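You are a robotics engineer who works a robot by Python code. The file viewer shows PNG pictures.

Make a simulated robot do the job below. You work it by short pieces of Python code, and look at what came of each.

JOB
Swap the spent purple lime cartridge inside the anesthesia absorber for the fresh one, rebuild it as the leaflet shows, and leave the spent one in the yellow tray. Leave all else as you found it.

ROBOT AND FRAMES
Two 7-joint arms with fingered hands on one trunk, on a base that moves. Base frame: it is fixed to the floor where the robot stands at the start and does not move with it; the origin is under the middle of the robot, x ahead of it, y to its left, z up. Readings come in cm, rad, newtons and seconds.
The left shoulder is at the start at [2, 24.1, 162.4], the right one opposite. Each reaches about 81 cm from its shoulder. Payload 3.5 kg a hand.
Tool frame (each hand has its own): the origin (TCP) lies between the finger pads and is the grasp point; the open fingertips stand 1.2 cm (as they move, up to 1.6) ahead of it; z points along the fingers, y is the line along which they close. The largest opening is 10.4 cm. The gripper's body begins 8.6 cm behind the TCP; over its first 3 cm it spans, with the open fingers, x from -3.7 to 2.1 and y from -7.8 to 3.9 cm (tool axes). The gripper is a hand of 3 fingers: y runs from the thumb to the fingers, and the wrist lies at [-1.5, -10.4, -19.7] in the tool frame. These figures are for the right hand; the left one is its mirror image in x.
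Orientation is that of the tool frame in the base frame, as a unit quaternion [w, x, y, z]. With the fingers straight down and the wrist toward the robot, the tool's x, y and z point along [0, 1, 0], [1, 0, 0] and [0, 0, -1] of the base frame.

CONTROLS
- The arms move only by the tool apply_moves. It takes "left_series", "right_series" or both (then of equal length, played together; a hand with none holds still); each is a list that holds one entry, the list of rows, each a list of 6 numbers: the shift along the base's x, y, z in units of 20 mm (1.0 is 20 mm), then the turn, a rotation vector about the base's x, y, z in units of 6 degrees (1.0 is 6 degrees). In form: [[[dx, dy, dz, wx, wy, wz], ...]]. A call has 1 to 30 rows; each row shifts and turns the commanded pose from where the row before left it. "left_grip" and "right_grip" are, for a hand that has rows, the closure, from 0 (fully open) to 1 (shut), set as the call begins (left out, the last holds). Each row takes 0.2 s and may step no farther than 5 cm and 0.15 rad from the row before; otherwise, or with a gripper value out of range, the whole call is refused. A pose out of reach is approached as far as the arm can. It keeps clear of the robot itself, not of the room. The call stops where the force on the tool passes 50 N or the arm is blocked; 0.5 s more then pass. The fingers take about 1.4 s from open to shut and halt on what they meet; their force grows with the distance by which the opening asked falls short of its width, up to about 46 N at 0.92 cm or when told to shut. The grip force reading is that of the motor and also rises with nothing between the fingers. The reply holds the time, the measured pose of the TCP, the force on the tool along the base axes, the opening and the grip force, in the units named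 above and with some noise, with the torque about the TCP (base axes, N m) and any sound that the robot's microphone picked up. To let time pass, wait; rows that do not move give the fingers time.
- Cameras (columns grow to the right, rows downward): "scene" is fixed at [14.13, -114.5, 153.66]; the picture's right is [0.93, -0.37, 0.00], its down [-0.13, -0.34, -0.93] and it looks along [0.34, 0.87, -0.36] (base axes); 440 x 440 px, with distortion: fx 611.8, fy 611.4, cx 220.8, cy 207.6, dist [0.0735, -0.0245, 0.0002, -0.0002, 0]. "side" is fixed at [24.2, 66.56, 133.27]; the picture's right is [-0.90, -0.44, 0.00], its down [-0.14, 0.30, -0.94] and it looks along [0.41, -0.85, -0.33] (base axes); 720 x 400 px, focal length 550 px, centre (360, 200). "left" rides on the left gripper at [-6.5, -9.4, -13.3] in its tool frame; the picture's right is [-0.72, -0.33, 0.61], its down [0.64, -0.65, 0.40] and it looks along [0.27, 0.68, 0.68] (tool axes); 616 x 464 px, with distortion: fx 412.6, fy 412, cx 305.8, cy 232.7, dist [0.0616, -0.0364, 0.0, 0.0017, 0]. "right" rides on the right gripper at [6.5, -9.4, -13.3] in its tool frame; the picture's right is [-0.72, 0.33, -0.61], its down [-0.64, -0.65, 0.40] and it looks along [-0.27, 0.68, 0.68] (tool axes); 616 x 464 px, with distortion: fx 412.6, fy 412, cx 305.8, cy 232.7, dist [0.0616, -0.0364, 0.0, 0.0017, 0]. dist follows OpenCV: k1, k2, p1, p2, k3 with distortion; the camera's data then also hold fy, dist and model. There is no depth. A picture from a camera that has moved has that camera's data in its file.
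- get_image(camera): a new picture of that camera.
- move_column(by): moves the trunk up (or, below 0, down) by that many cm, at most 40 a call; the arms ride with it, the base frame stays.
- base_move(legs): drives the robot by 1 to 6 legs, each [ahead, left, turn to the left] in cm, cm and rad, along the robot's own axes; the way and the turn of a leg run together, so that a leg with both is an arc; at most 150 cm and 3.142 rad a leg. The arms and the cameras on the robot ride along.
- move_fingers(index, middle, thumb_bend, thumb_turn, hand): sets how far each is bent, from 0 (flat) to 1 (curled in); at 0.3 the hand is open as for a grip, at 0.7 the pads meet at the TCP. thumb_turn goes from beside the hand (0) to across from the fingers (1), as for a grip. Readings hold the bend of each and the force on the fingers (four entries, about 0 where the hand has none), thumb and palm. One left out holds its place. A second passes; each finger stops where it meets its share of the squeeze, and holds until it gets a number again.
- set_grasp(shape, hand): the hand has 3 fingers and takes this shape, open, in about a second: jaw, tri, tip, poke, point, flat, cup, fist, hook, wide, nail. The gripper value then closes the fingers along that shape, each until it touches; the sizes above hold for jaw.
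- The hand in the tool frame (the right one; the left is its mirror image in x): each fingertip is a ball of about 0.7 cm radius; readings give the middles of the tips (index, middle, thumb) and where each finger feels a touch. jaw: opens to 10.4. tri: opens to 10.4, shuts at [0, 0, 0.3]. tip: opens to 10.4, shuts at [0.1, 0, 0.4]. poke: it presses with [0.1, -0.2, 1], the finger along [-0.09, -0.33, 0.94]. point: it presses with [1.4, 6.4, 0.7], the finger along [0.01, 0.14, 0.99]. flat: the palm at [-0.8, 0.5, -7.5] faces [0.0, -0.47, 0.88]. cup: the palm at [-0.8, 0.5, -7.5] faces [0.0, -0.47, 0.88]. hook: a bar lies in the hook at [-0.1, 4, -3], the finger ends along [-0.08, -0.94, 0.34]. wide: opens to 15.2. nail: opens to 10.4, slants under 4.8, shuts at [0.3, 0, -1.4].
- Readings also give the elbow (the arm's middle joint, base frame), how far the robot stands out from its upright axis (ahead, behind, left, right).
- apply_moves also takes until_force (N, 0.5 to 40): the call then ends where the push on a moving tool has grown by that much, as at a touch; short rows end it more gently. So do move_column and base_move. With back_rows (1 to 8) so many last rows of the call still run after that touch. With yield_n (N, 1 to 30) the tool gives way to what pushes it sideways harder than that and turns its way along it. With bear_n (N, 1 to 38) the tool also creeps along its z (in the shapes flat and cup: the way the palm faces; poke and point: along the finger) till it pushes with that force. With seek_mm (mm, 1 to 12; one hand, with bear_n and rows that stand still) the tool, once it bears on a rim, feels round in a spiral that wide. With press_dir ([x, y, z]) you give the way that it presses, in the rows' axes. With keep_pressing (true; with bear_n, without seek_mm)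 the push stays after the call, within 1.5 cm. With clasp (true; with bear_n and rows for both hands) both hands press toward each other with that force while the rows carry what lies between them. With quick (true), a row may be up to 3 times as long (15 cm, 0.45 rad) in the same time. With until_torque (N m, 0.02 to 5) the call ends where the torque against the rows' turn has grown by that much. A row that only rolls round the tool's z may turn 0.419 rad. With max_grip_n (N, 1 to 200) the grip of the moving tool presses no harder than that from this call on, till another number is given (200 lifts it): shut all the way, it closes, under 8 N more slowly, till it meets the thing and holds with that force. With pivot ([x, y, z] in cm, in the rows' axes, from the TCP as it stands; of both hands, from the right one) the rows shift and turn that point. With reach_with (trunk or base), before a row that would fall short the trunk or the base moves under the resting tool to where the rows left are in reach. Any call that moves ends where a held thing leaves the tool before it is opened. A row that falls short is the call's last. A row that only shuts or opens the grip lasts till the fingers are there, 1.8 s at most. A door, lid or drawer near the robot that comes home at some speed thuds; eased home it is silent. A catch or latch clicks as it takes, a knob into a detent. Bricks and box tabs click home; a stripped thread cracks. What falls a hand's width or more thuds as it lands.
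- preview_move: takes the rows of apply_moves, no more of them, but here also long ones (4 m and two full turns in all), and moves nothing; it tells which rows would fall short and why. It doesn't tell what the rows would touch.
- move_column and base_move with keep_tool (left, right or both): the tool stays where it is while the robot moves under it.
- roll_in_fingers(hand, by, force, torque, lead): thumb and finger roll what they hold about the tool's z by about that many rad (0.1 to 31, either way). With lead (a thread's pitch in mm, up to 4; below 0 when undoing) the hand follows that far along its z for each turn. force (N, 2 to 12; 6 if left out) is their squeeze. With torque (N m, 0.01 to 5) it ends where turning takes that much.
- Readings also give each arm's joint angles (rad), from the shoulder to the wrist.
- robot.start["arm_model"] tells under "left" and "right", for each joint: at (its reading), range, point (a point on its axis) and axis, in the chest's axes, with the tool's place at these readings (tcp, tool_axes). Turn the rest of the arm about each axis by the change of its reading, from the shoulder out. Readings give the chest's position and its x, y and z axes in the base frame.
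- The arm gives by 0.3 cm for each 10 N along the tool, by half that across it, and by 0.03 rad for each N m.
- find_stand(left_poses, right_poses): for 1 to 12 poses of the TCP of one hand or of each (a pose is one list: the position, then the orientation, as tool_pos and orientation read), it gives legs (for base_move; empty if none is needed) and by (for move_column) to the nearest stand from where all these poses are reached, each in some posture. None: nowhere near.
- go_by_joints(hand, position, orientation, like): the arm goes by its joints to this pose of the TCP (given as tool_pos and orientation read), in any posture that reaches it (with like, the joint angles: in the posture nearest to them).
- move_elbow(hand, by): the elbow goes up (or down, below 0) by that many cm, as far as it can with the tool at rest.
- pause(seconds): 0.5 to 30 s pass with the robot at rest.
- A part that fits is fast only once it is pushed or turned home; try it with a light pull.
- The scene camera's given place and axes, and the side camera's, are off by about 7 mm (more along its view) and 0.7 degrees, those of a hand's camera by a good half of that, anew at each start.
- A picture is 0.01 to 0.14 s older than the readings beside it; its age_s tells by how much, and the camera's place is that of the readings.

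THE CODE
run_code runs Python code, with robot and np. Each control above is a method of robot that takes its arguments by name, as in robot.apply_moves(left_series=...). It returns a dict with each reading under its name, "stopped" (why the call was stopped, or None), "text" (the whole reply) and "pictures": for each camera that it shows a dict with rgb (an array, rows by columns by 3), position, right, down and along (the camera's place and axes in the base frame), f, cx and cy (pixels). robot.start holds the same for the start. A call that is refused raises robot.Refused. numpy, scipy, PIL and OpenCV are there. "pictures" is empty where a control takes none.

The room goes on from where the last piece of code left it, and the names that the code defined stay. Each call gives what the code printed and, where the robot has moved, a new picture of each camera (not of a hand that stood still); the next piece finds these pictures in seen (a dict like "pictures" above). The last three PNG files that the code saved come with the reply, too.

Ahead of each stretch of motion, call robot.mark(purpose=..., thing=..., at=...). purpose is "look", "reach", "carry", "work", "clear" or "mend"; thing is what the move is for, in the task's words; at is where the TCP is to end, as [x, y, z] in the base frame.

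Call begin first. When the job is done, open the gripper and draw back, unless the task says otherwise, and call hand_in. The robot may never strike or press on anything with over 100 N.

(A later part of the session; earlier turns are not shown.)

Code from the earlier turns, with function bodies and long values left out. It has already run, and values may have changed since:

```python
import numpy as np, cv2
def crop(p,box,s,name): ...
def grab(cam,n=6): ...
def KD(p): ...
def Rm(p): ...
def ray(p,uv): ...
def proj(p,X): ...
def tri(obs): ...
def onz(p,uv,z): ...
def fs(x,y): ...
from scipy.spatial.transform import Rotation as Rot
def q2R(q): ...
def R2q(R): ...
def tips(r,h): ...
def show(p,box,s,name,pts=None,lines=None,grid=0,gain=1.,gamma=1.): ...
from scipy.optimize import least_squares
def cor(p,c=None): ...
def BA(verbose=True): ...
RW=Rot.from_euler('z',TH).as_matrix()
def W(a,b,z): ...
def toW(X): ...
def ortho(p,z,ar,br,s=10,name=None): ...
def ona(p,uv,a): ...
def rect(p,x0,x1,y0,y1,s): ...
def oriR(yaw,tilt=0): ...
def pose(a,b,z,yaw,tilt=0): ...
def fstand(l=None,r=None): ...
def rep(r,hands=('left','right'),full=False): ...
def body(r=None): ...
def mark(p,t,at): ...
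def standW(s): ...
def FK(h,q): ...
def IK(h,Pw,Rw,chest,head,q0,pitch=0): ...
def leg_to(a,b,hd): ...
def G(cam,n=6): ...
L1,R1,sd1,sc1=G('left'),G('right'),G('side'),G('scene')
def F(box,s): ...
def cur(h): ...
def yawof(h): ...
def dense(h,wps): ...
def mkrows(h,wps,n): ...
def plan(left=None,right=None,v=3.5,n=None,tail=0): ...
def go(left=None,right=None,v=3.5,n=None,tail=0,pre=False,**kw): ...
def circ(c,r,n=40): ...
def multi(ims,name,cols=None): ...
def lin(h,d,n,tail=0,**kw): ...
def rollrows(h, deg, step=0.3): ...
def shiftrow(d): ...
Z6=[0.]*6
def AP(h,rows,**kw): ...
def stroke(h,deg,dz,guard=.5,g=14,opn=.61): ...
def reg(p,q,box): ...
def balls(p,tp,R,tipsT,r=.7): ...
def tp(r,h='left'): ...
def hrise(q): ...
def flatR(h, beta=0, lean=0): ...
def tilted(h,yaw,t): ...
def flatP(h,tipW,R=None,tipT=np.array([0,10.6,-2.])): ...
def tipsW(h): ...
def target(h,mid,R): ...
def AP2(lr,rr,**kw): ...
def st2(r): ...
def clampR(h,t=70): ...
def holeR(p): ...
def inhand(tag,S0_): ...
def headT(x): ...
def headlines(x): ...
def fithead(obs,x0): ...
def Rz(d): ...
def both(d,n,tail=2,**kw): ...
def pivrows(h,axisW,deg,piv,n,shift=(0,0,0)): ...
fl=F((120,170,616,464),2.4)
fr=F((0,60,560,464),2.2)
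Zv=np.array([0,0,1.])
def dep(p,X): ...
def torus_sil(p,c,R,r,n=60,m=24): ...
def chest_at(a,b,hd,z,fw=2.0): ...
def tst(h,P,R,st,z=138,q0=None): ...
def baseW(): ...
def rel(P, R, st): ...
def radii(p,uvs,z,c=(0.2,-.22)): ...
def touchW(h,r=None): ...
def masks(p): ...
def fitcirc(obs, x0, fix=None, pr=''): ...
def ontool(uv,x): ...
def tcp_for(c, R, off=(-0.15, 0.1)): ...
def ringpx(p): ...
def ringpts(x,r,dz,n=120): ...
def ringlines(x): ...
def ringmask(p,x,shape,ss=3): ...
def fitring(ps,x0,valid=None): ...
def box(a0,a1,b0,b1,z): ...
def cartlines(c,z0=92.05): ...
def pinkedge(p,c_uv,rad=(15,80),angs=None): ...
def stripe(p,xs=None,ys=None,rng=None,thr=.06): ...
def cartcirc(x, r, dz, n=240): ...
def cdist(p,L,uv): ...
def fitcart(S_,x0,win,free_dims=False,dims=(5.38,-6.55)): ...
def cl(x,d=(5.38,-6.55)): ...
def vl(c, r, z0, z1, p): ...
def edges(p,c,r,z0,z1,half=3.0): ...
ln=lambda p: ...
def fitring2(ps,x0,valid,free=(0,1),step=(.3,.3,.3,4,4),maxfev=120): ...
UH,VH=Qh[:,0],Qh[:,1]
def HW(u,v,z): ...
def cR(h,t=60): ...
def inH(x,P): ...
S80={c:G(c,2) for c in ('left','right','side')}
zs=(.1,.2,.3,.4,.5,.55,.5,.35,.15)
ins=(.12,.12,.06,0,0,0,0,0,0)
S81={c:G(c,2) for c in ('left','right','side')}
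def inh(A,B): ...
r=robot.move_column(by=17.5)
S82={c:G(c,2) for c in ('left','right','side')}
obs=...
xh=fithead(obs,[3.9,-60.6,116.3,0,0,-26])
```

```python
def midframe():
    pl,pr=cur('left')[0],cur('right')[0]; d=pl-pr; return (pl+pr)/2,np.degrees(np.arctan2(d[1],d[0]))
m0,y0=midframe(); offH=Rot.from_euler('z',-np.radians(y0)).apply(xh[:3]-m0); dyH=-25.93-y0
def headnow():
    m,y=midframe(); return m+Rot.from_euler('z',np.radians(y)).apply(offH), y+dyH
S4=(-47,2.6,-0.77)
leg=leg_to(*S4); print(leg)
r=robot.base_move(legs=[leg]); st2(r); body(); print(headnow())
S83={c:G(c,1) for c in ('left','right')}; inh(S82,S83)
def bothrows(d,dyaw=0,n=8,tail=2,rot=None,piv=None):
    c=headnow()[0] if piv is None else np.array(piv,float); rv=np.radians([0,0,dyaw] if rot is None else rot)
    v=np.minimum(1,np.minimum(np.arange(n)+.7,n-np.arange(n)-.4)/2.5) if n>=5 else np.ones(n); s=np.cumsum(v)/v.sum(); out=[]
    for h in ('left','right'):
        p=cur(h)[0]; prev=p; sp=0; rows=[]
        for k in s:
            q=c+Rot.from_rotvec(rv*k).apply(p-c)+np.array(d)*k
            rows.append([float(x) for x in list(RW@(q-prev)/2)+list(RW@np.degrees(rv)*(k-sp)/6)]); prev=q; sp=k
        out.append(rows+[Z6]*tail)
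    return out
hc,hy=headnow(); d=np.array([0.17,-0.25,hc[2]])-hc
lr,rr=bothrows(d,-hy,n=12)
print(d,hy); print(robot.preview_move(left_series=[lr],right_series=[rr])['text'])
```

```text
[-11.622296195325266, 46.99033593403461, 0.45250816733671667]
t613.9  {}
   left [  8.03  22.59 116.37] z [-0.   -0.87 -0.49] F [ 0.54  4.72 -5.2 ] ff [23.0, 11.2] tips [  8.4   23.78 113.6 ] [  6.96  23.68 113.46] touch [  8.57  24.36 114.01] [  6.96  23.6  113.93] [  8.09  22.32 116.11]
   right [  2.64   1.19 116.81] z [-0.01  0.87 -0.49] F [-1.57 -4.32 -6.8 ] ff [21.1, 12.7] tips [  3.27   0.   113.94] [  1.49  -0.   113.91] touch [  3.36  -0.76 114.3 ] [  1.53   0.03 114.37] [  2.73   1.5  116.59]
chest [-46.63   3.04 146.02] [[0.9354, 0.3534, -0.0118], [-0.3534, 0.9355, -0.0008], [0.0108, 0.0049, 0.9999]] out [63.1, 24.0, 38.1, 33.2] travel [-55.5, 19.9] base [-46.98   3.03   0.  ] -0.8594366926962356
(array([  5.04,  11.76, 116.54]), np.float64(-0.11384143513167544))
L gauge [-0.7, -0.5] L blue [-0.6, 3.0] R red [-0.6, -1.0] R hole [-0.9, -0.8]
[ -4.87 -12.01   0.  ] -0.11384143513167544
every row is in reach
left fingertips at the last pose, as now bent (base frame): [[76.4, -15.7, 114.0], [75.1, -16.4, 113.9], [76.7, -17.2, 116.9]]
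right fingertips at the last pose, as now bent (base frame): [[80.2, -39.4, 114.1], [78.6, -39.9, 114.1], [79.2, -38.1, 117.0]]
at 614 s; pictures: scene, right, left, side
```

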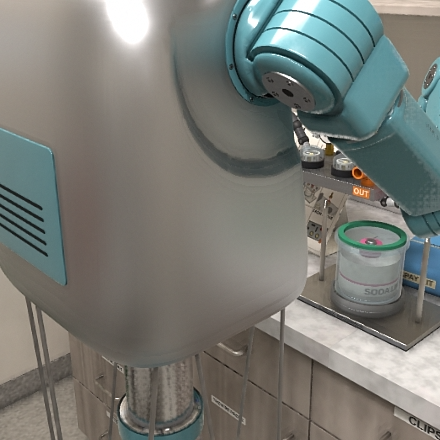

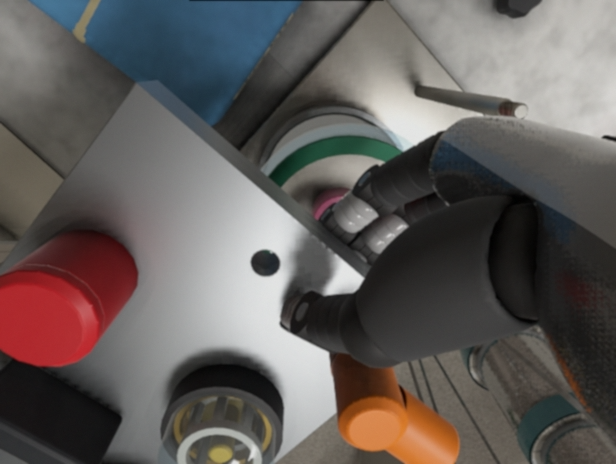

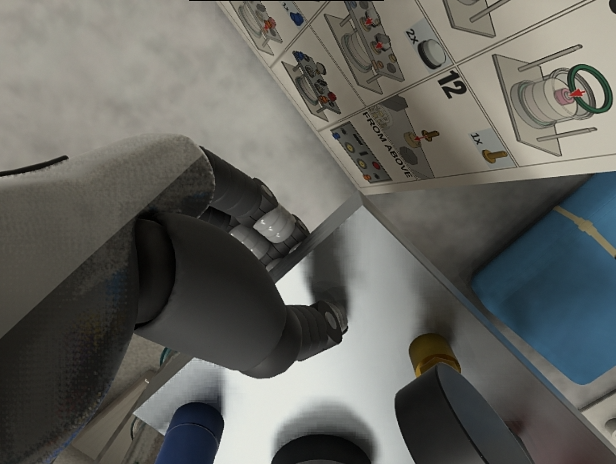

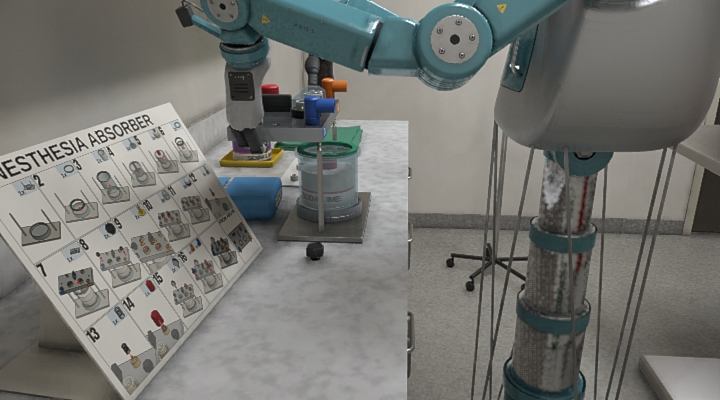

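```python
r=AP2(lr,rr); print(headnow())
S84={c:G(c,4) for c in ('left','right','side','scene')}; inh(S83,S84)
hc,hy=headnow(); x0h=[hc[0],hc[1],hc[2]-.15,0,0,hy]
RODS=[np.array([W(a_,b_,z) for z in (93.05,110.75)]) for a_,b_ in ((0.18,10.62),(0.2,-11.06))]
show(cor(S84['side']),(265,80,375,175),10,'a.png',lines=headlines(x0h)+RODS,gamma=.75,grid=10)
show(cor(S84['scene']),(290,150,440,270),8,'b.png',lines=headlines(x0h)+RODS,gamma=.8,grid=10)
multi([show(cor(S84['left']),(120,60,616,464),1.8,None,lines=headlines(x0h)+RODS,gamma=.7),show(cor(S84['right']),(0,40,496,444),1.8,None,lines=headlines(x0h)+RODS,gamma=.7)],'c.png',2)
```

```text
t616.8  {}
   left [  2.92  10.42 116.27] z [-0.   -0.87 -0.49] F [ 0.81  5.18 -6.39] ff [23.3, 11.5] tips [  3.29  11.61 113.5 ] [  1.85  11.51 113.36] touch [  3.38  12.3  113.87] [  1.76  11.4  113.84] [  2.92  10.24 116.05]
   right [ -2.32 -10.82 116.92] z [-0.    0.87 -0.49] F [-1.62 -4.8  -6.95] ff [20.5, 13.3] tips [ -1.7  -11.94 114.04] [ -3.47 -12.01 114.02] touch [ -1.59 -12.84 114.32] [ -3.44 -12.01 114.47] [ -2.15 -10.56 116.61]
(array([  0.  ,  -0.33, 116.54]), np.float64(0.16158686677107426))
L gauge [-0.5, 0.1] L blue [-0.8, -0.3] R red [-0.6, -0.4] R hole [-0.5, -0.3]
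at 617 s; pictures: scene, right, left, side, a.png, b.png, c.png
```

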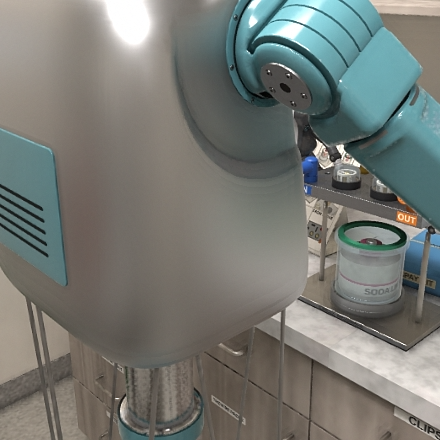

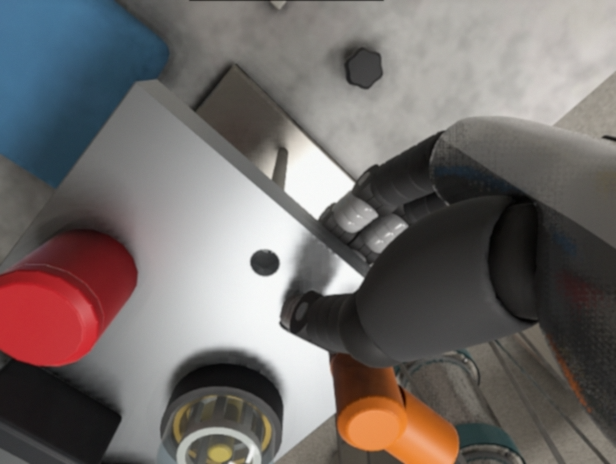

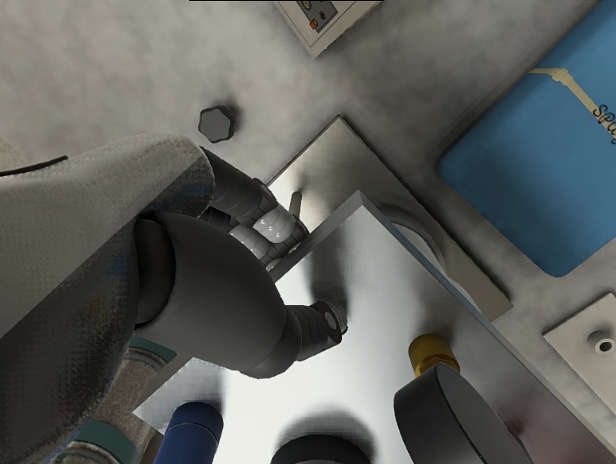

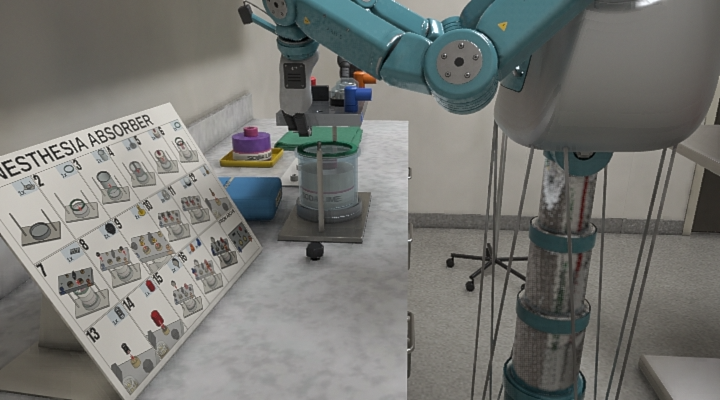

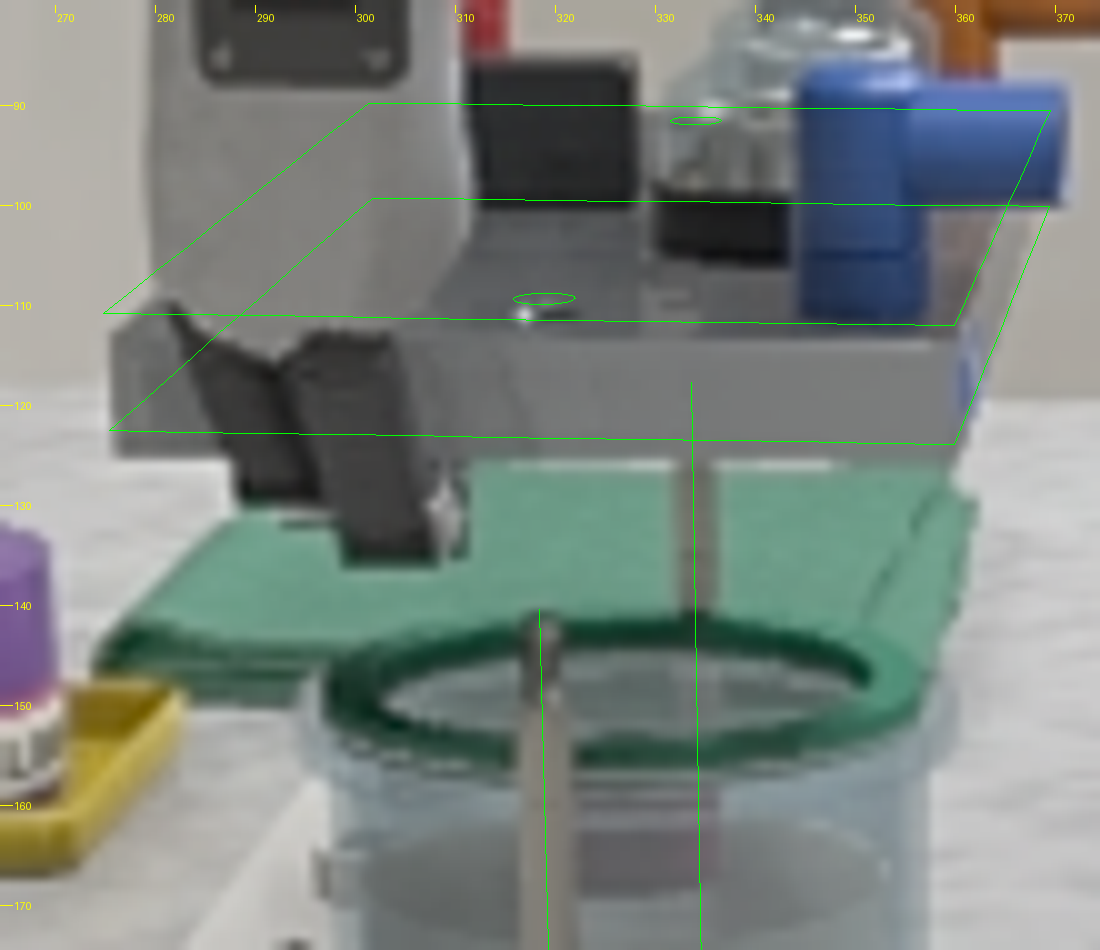

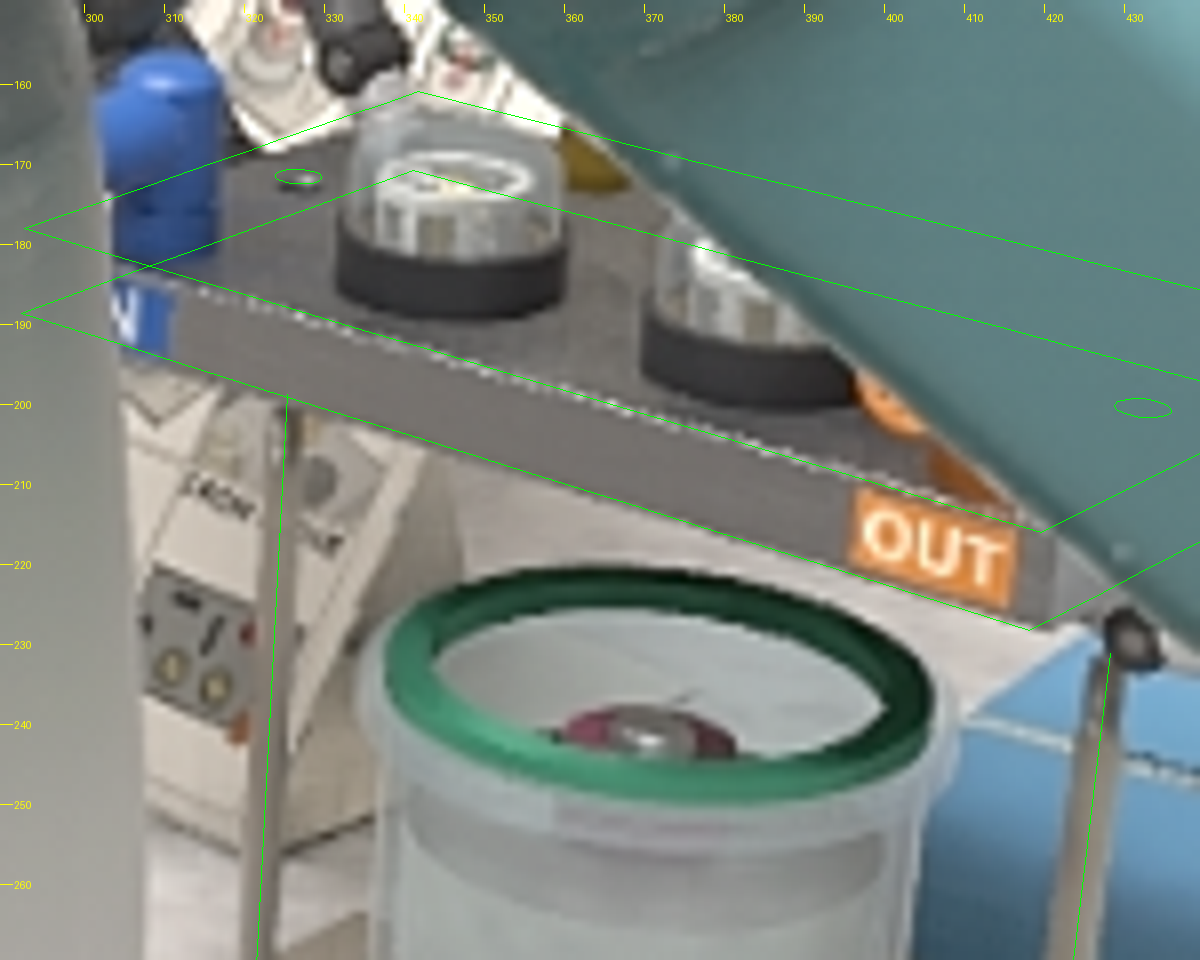

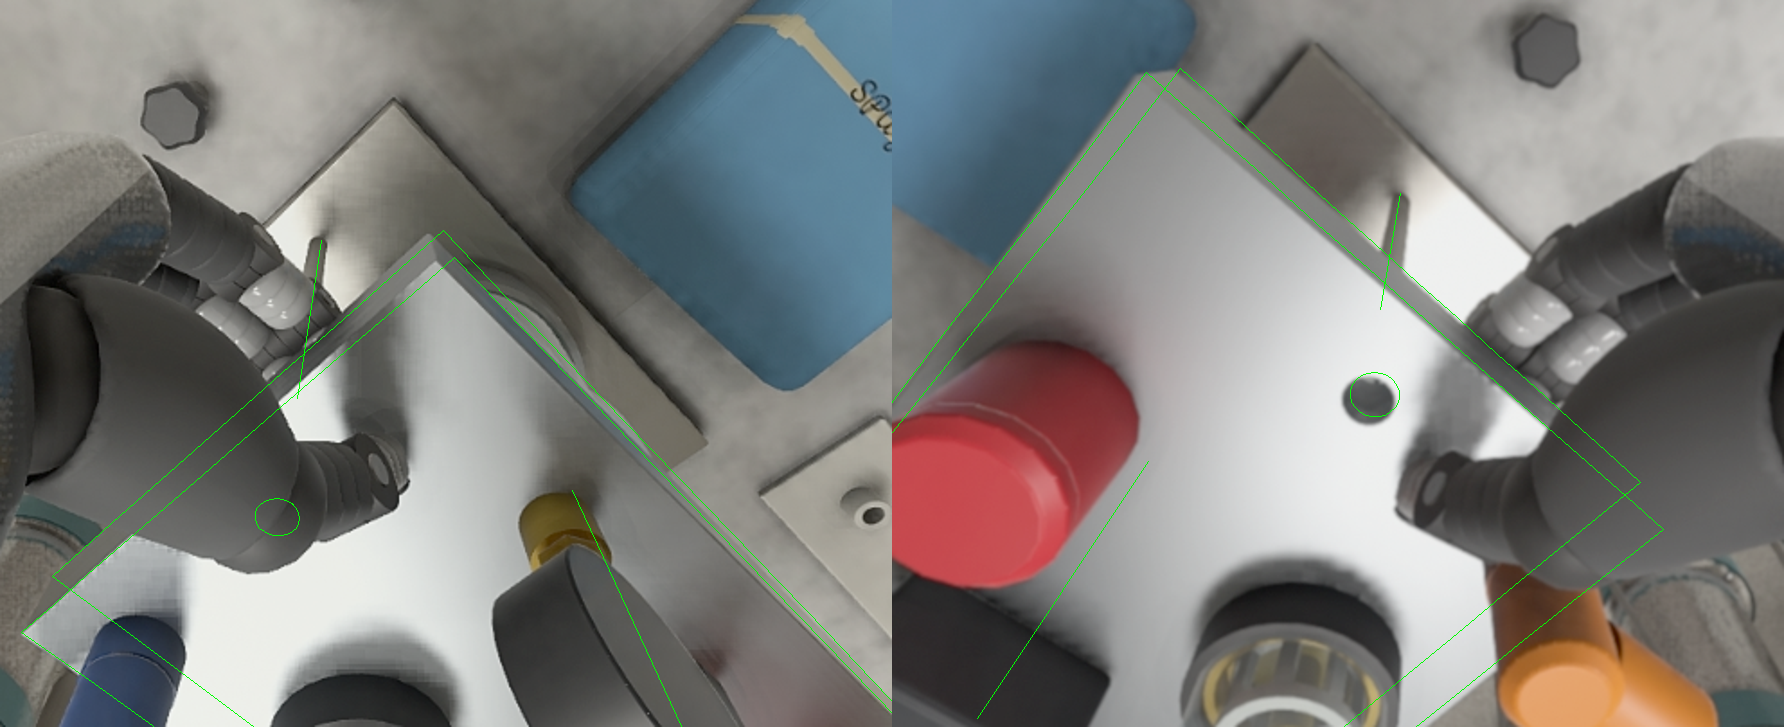

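```python
for p_,c_ in ((sd1,'side'),(sc1,'scene')): p_.setdefault('cam',c_)
xs=[0.19,-0.22,109.03,0,0,0]
multi([show(cor(sd1),(265,100,385,185),7,None,gamma=.75,grid=10,lines=headlines(xs)),show(cor(S84['side']),(265,62,385,147),7,None,gamma=.75,grid=10)],'a.png',2)
multi([show(cor(sc1),(290,175,440,280),6,None,gamma=.8,grid=10,lines=headlines(xs)),show(cor(S84['scene']),(290,140,440,245),6,None,gamma=.8,grid=10)],'b.png',2)
```

```text
at 617 s; pictures: a.png, b.png
```

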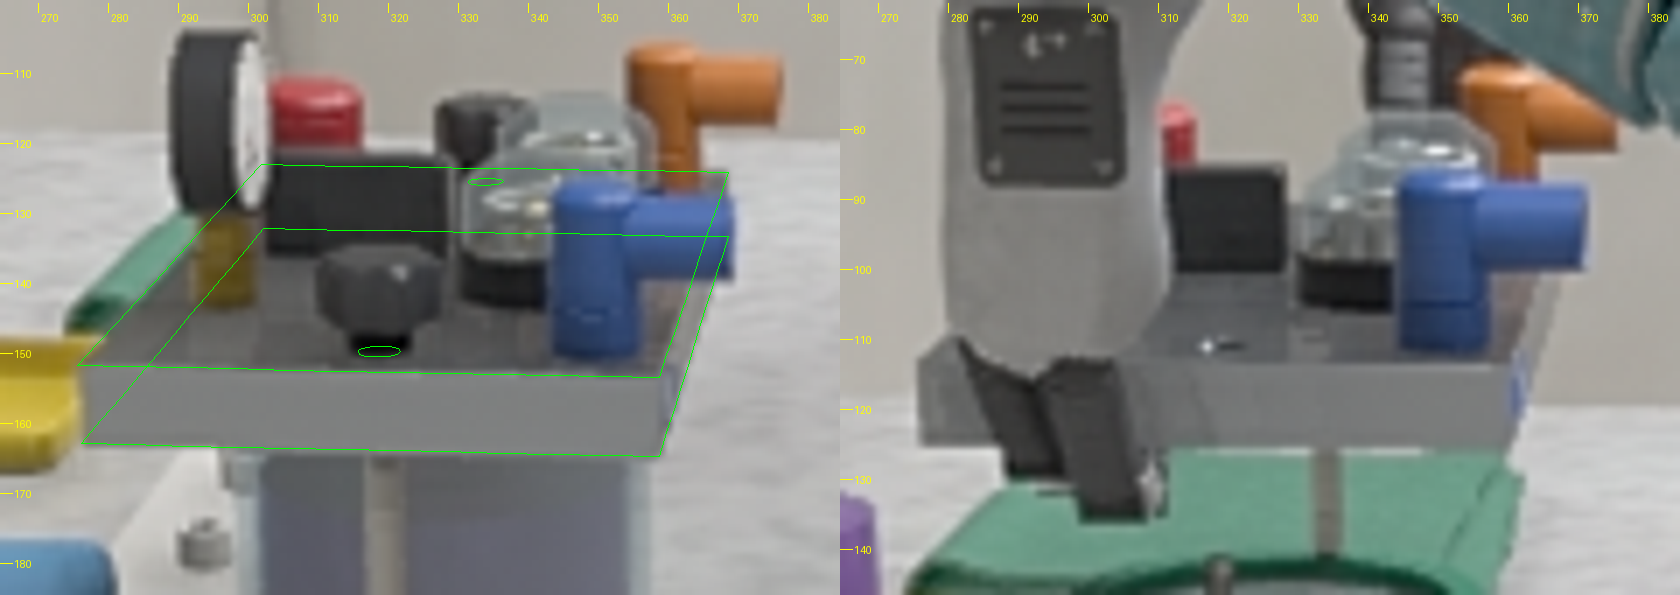

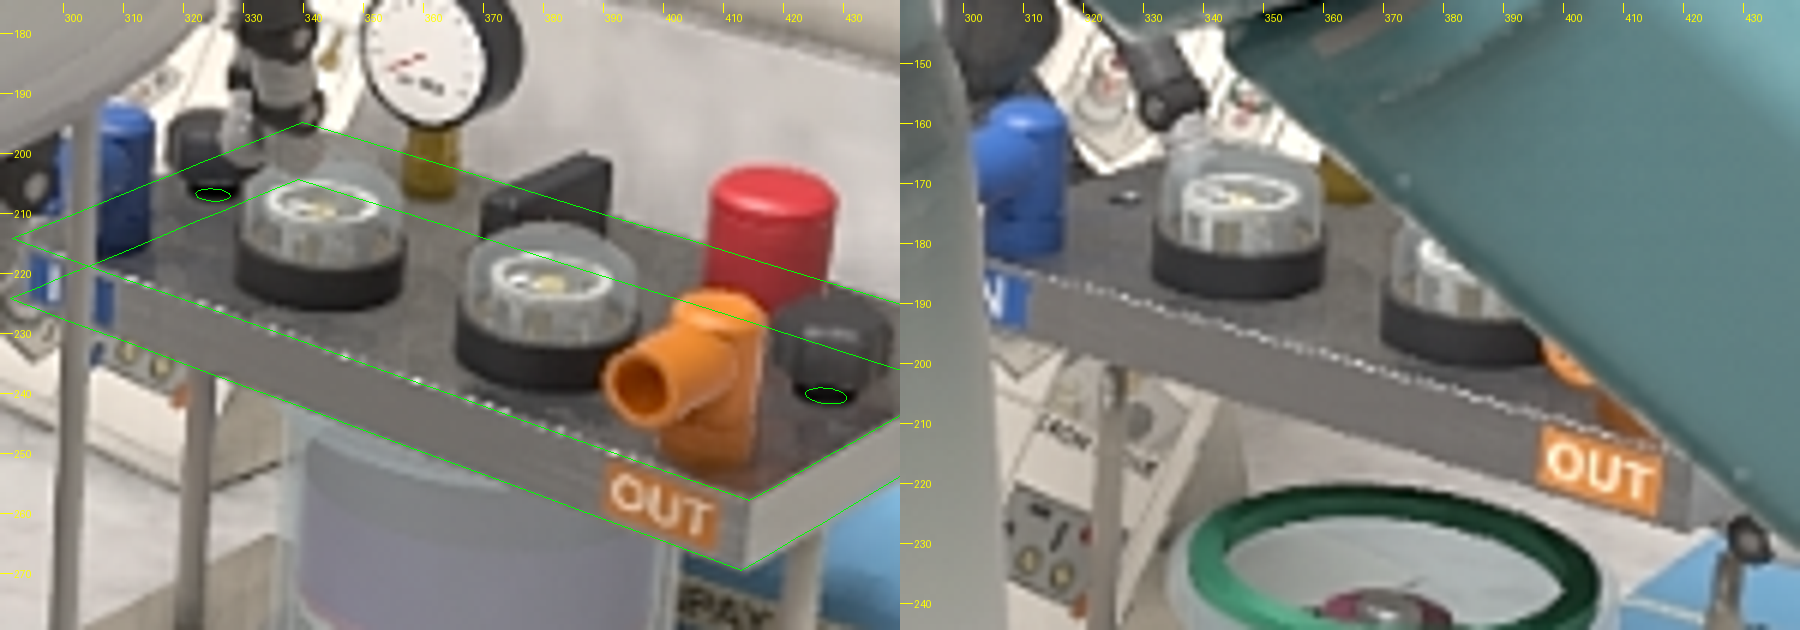

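```python
REF={'side':cor(sd1),'scene':cor(sc1)}
def onplane(p,uv,ax,val):
    o,d=ray(p,uv); o=toW(o); d=d@RW; return o+d*(val-o[ax])/d[ax]
FE=[('side','blue',(341,123,358,153),1,10.2),('side','fin',(314,119,331,134),1,0.0),('side','orange',(352,104,366,124),1,-10.6),('side','BL',(272,153,281,166),1,12.7),('side','FL',(352,153,364,168),1,12.7),('side','dome',(328,133,342,146),1,4.5),
('scene','OUT',(388,251,412,268),0,-7.3),('scene','domeL',(327,203,358,228),0,-4.6),('scene','domeR',(363,227,386,242),0,-5.0),('scene','blue',(307,190,317,218),0,-6.0)]
def feat3d(f):
    c,n,bx,ax,val=f; return onplane(REF[c],((bx[0]+bx[2]-1)/2,(bx[1]+bx[3]-1)/2),ax,val)-np.array(xs[:3])
def match(A,B,box,guess):
    g=lambda im:cv2.GaussianBlur(im.astype(np.float32),(0,0),.5)
    A=g(A); B=g(B); x0,y0,x1,y1=box; T=A[y0:y1,x0:x1]; T=T-T.mean((0,1)); best=None
    X,Y=np.meshgrid(np.arange(x0,x1,dtype=np.float32),np.arange(y0,y1,dtype=np.float32))
    def sc(s):
        I=cv2.remap(B,X+np.float32(s[0]),Y+np.float32(s[1]),cv2.INTER_CUBIC); I=I-I.mean((0,1)); return (T*I).sum()/np.sqrt((T*T).sum()*(I*I).sum()+1e-6)
    c=np.array(guess,float)
    for st,n in ((.5,6),(.125,4),(.04,3)):
        cand=[c+st*np.array([i,j]) for i in range(-n,n+1) for j in range(-n,n+1)]; v=[sc(s) for s in cand]; c=cand[int(np.argmax(v))]
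    return c,max(v)
def track(S_,x0,skip=(),prior=None):
    ob=[]
    for f in FE:
        if f[1] in skip or (f[0],f[1]) in skip: continue
        P=feat3d(f); p=REF[f[0]]; u0=proj(p,headT(np.array(xs,float))(P))[0]; u1=proj(p,headT(np.array(x0,float))(P))[0]
        s,cc=match(p['rgb'],S_[f[0]]['rgb'],f[2],u1-u0); 
        if cc>.7: ob.append((p,P,u0+s,f[1],cc))
        else: print('  weak',f[1],round(cc,2))
    fn=lambda x:np.concatenate([proj(p,headT(x)(P))[0]-uv for p,P,uv,_,_ in ob])
    s=least_squares(fn,np.array(x0,float),loss='soft_l1',f_scale=.3)
    print('head',np.round(s.x,2),' '.join('%s(%.2f)%s'%(o[3],o[4],np.round(e,1)) for o,e in zip(ob,s.fun.reshape(-1,2))))
    for k,rod in (('L',(0.19,10.63)),('R',(0.19,-11.07))):
        hb=toW(headT(s.x)(np.array([0,10.85 if k=='L' else -10.85,-2.08]))[0]); print('  hole',k,'off',np.round(hb[:2]-rod,2),'bottom z',round(hb[2],2))
    return s.x
xk=track(S84,x0h)
```

```text
weak orange 0.51
  weak BL 0.48
head [  0.2   -0.31 116.21  -0.38   0.16   1.19] blue(0.90)[ 0.2 -0.2] fin(0.81)[0.5 0.1] FL(0.92)[-0.4  0.4] dome(0.91)[0.  0.5] OUT(0.76)[ 0.1 -0. ] domeL(0.94)[ 0.1 -0.8] domeR(0.95)[0.4 0.1] blue(0.76)[-2.  -1.1]
  hole L off [-0.22 -0.1 ] bottom z 114.06
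  hole R off [ 0.23 -0.1 ] bottom z 114.21
at 617 s; pictures: none, as the robot has not moved
```

```python
def vedge(p,uv,rows=2,half=2.5):
    s=np.arange(-half,half+.01,.05); Y=np.arange(-rows,rows+.1,.5)
    U=(uv[0]+s[None,:]+0*Y[:,None]).astype(np.float32); V=(uv[1]+Y[:,None]+0*s[None,:]).astype(np.float32)
    prof=cv2.remap(p['rgb'].astype(np.float32),U,V,cv2.INTER_CUBIC).mean(0); g=np.linalg.norm(np.gradient(prof,axis=0),axis=1)
    g=np.convolve(g,np.ones(9)/9,'same'); k=np.argmax(g); m=slice(max(k-16,0),k+17); w=np.clip(g[m]-.4*g[k],0,None)
    return uv[0]+(w*s[m]).sum()/w.sum()
ED=[('side','orange back',(354,109),1,-10.6),('side','orange tip',(375.5,113),1,-10.6),('side','red front',(315.8,116),1,-6.2),('side','fin front',(328,127),1,0),('side','blue back',(343,130),1,10.2),('side','blue tip',(369,133),1,10.2),('side','BL',(275.5,160),1,12.9),
('scene','OUT l',(390.3,257),0,-7.3),('scene','OUT r',(409.3,262),0,-7.3),('scene','domeL r',(356.5,219),0,-2.0),('scene','domeL l',(328.3,218),0,-5.0),('scene','domeR l',(365.3,232),0,-5.0),('scene','blue r',(314.5,205),0,-4.8)]
def edgeoffs(S_,dz):
    for c,n,uv,ax,val in ED:
        p=REF[c]; u=vedge(p,uv); P=onplane(p,(u,uv[1]),ax,val); z=dz(P) if callable(dz) else dz
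        q=proj(p,W(P[0],P[1],P[2]+z))[0]; u1=vedge(S_[c],q); d=(W(*P)-p['position'])@p['along']
        print('%s %s %.2f;'%(c,n,(u1-q[0])*d/p['f']),end=' ')
    print()
edgeoffs(S84,lambda P:7.2-P[1]*.015)
print(REF['scene']['right']@RW,REF['side']['right']@RW)
```

```text
side orange back -0.11; side orange tip -0.26; side red front -0.02; side fin front 0.14; side blue back 0.19; side blue tip 0.30; side BL 0.25; scene OUT l 0.30; scene OUT r -0.04; scene domeL r 0.12; scene domeL l 0.12; scene domeR l 0.17; scene blue r 0.21; 
[ 0.73 -0.68 -0.01] [-1.   -0.08 -0.  ]
at 617 s; pictures: none, as the robot has not moved
```

```python
lr,rr=bothrows((.07,.14,-2.75),n=8,rot=(0.7,0,-1.05),piv=(0.15,-.35,115))
r=AP2(lr,rr); print(headnow())
S85={c:G(c,5) for c in ('side','scene')}; S85.update({c:G(c,2) for c in ('left','right')}); inh(S84,S85)
xk=track(S85,[.2,-.2,113.45,0,0,0])
edgeoffs(S85,xk[2]-109.03)
xv=[.19,-.22,xk[2],0,0,0]
show(cor(S85['side']),(265,90,385,175),9,'a.png',lines=headlines(xv)+RODS,gamma=.75,grid=10)
show(cor(S85['scene']),(290,160,440,280),8,'b.png',lines=headlines(xv)+RODS,gamma=.8,grid=10)
show(cor(S85['right']),(180,160,380,340),5,'c.png',lines=headlines(xv)+RODS+[circ((.2,-11.06,110.75),.4)],gamma=.6)
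```

```text
t618.9  {}
   left [  3.23  10.5  113.92] z [-0.02 -0.86 -0.5 ] F [ 0.94  3.75 -6.1 ] ff [22.9, 13.1] tips [  3.81  11.64 111.25] [  2.15  11.65 111.03] touch [  3.75  12.11 111.57] [  2.13  11.61 111.5 ] [  3.26  10.25 113.8 ]
   right [ -2.25 -10.7  113.94] z [ 0.01  0.88 -0.48] F [-1.03 -3.91 -6.54] ff [19.4, 14.2] tips [ -1.7  -11.87 111.07] [ -3.28 -11.75 111.01] touch [ -1.62 -12.67 111.46] [ -3.28 -11.82 111.42] [ -2.17 -10.38 113.67]
(array([  0.19,  -0.23, 113.88]), np.float64(-0.45192615103438527))
L gauge [0.3, 1.5] L blue [0.9, -2.4] R red [-0.6, 1.7] R hole [0.4, 0.8]
  weak orange 0.57
  weak BL 0.39
  weak blue 0.67
head [  0.19  -0.22 113.5   -0.33  -0.58  -0.13] blue(0.91)[ 0.3 -0.1] fin(0.80)[-0.   0.1] FL(0.91)[-0.7  0. ] dome(0.88)[0.3 0.3] OUT(0.74)[-0. -0.] domeL(0.95)[-0.1 -0.3] domeR(0.96)[0.2 0. ]
  hole L off [ 0.04 -0.01] bottom z 111.36
  hole R off [-0.01 -0.01] bottom z 111.48
side orange back 0.01; side orange tip -0.04; side red front 0.01; side fin front 0.09; side blue back -0.04; side blue tip -0.02; side BL -0.08; scene OUT l 0.30; scene OUT r -0.36; scene domeL r 0.03; scene domeL l -0.04; scene domeR l -0.03; scene blue r -0.03;
at 619 s; pictures: scene, right, left, side, a.png, b.png, c.png
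```

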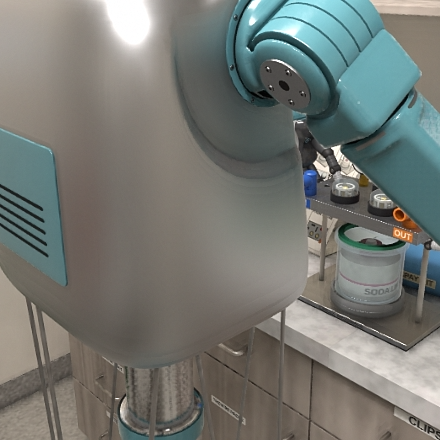

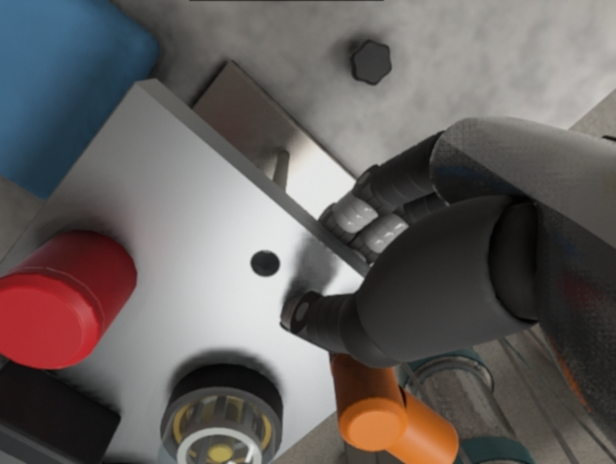

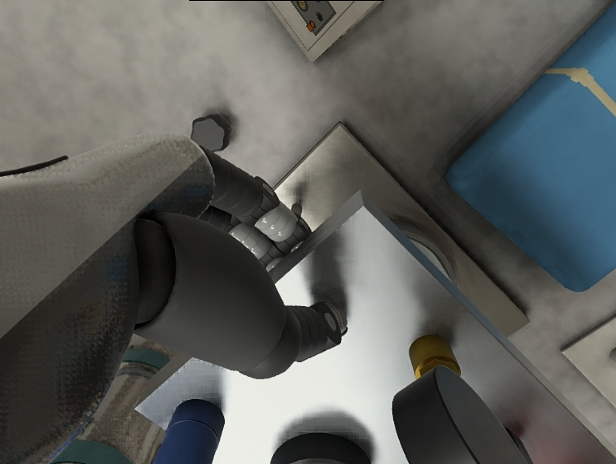

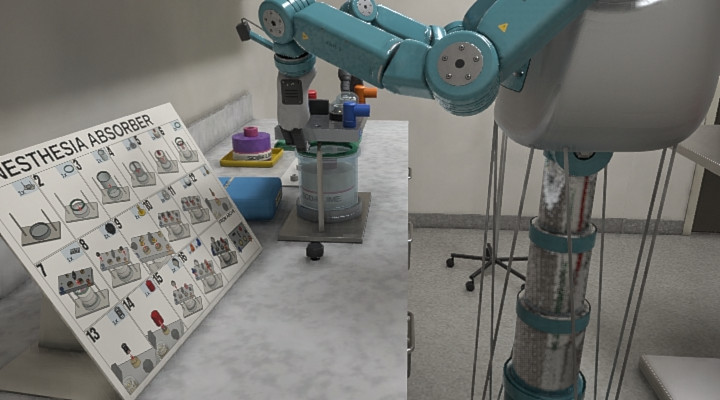

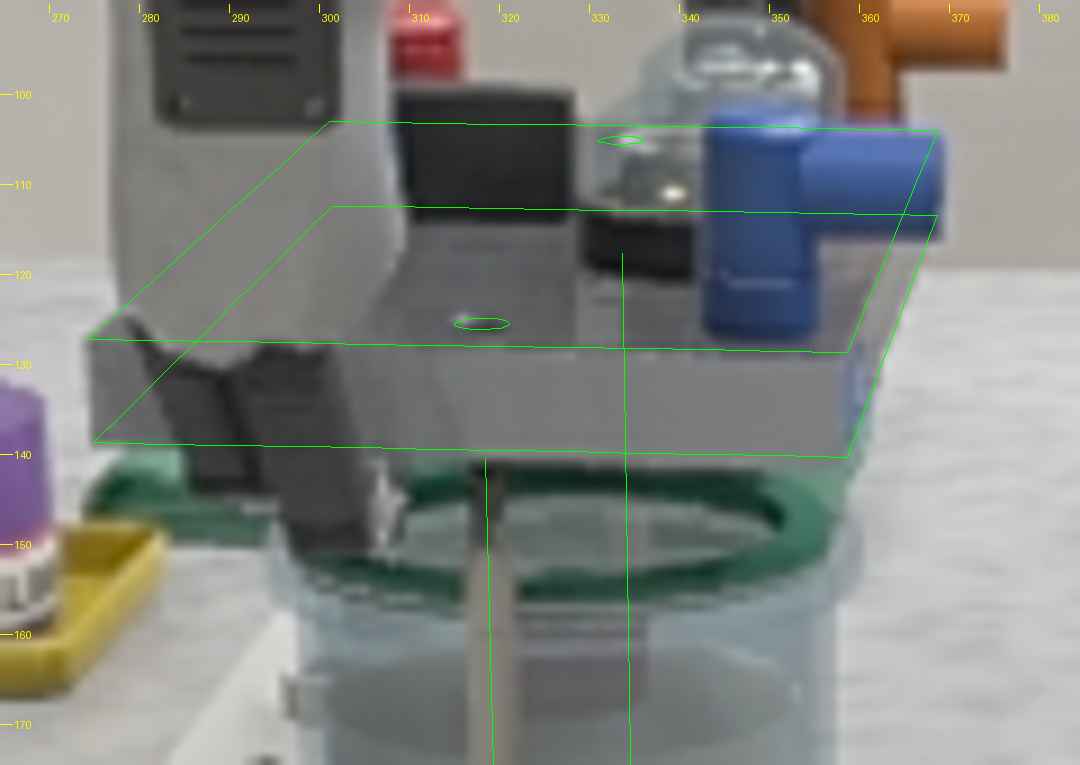

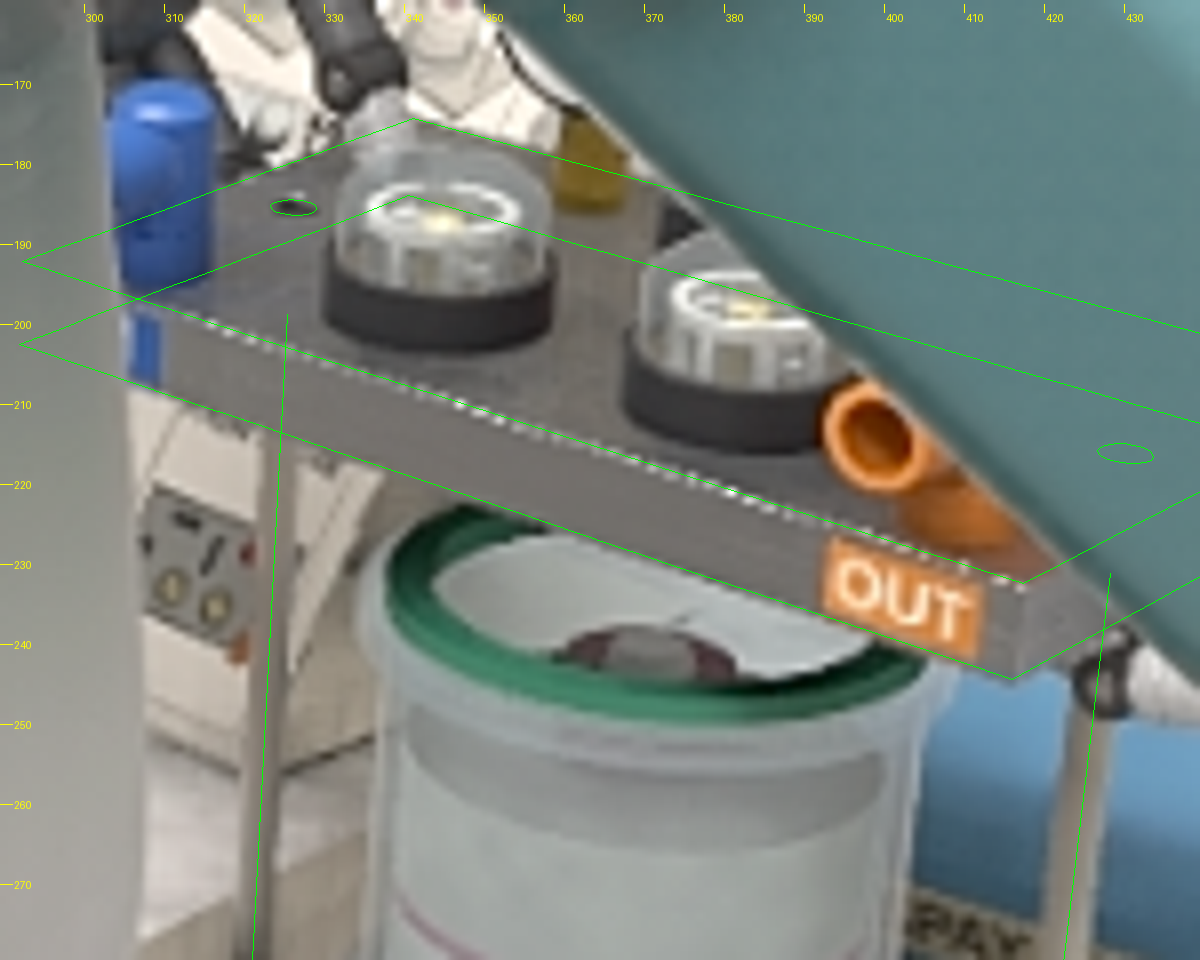

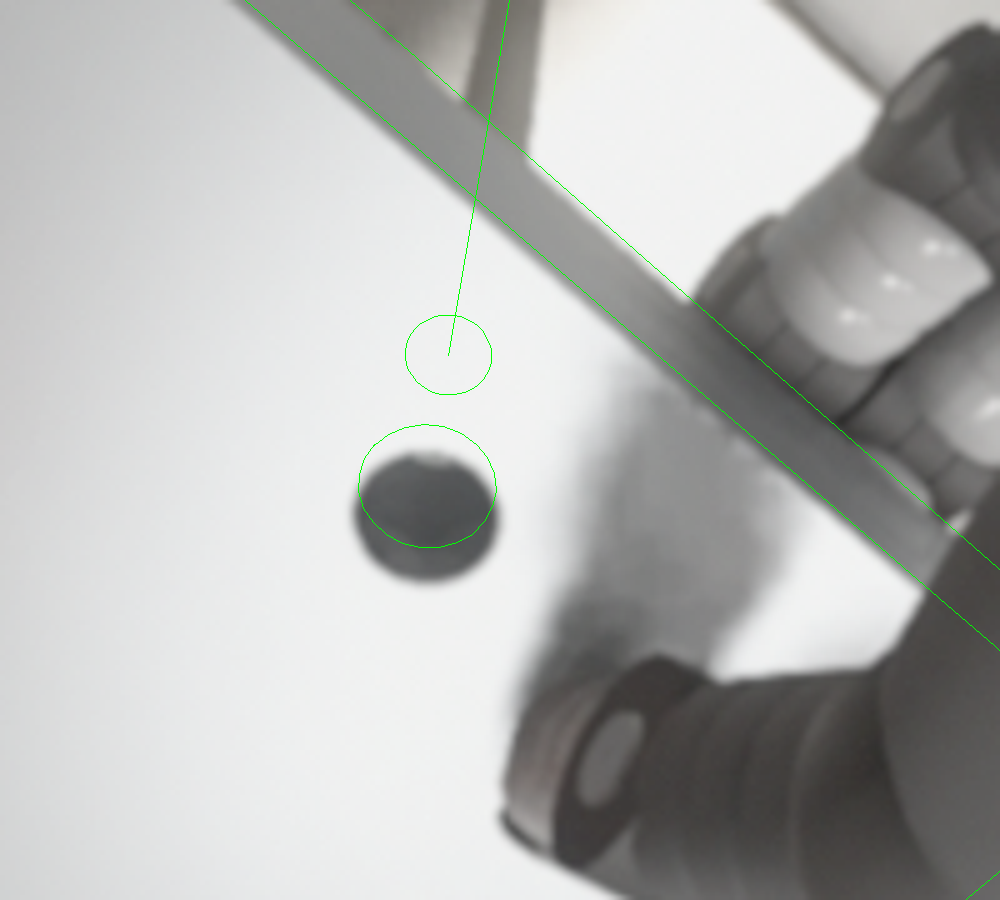

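```python
import inspect
S86={c:G(c,6) for c in ['side','scene','left','right']}
from PIL import Image
Image.fromarray(np.clip(S86['side']['rgb'],0,255).astype('uint8')).resize((1440,800),Image.LANCZOS).save('a.png')
Image.fromarray(np.clip(S86['scene']['rgb'],0,255).astype('uint8')).resize((880,880),Image.LANCZOS).save('b.png')
Image.fromarray(np.hstack([np.clip(S86['left']['rgb'],0,255).astype('uint8'),np.clip(S86['right']['rgb'],0,255).astype('uint8')])).save('c.png')
print(headnow())
```

```text
(array([  0.19,  -0.23, 113.88]), np.float64(-0.45192615103438527))
at 619 s; pictures: a.png, b.png, c.png
```

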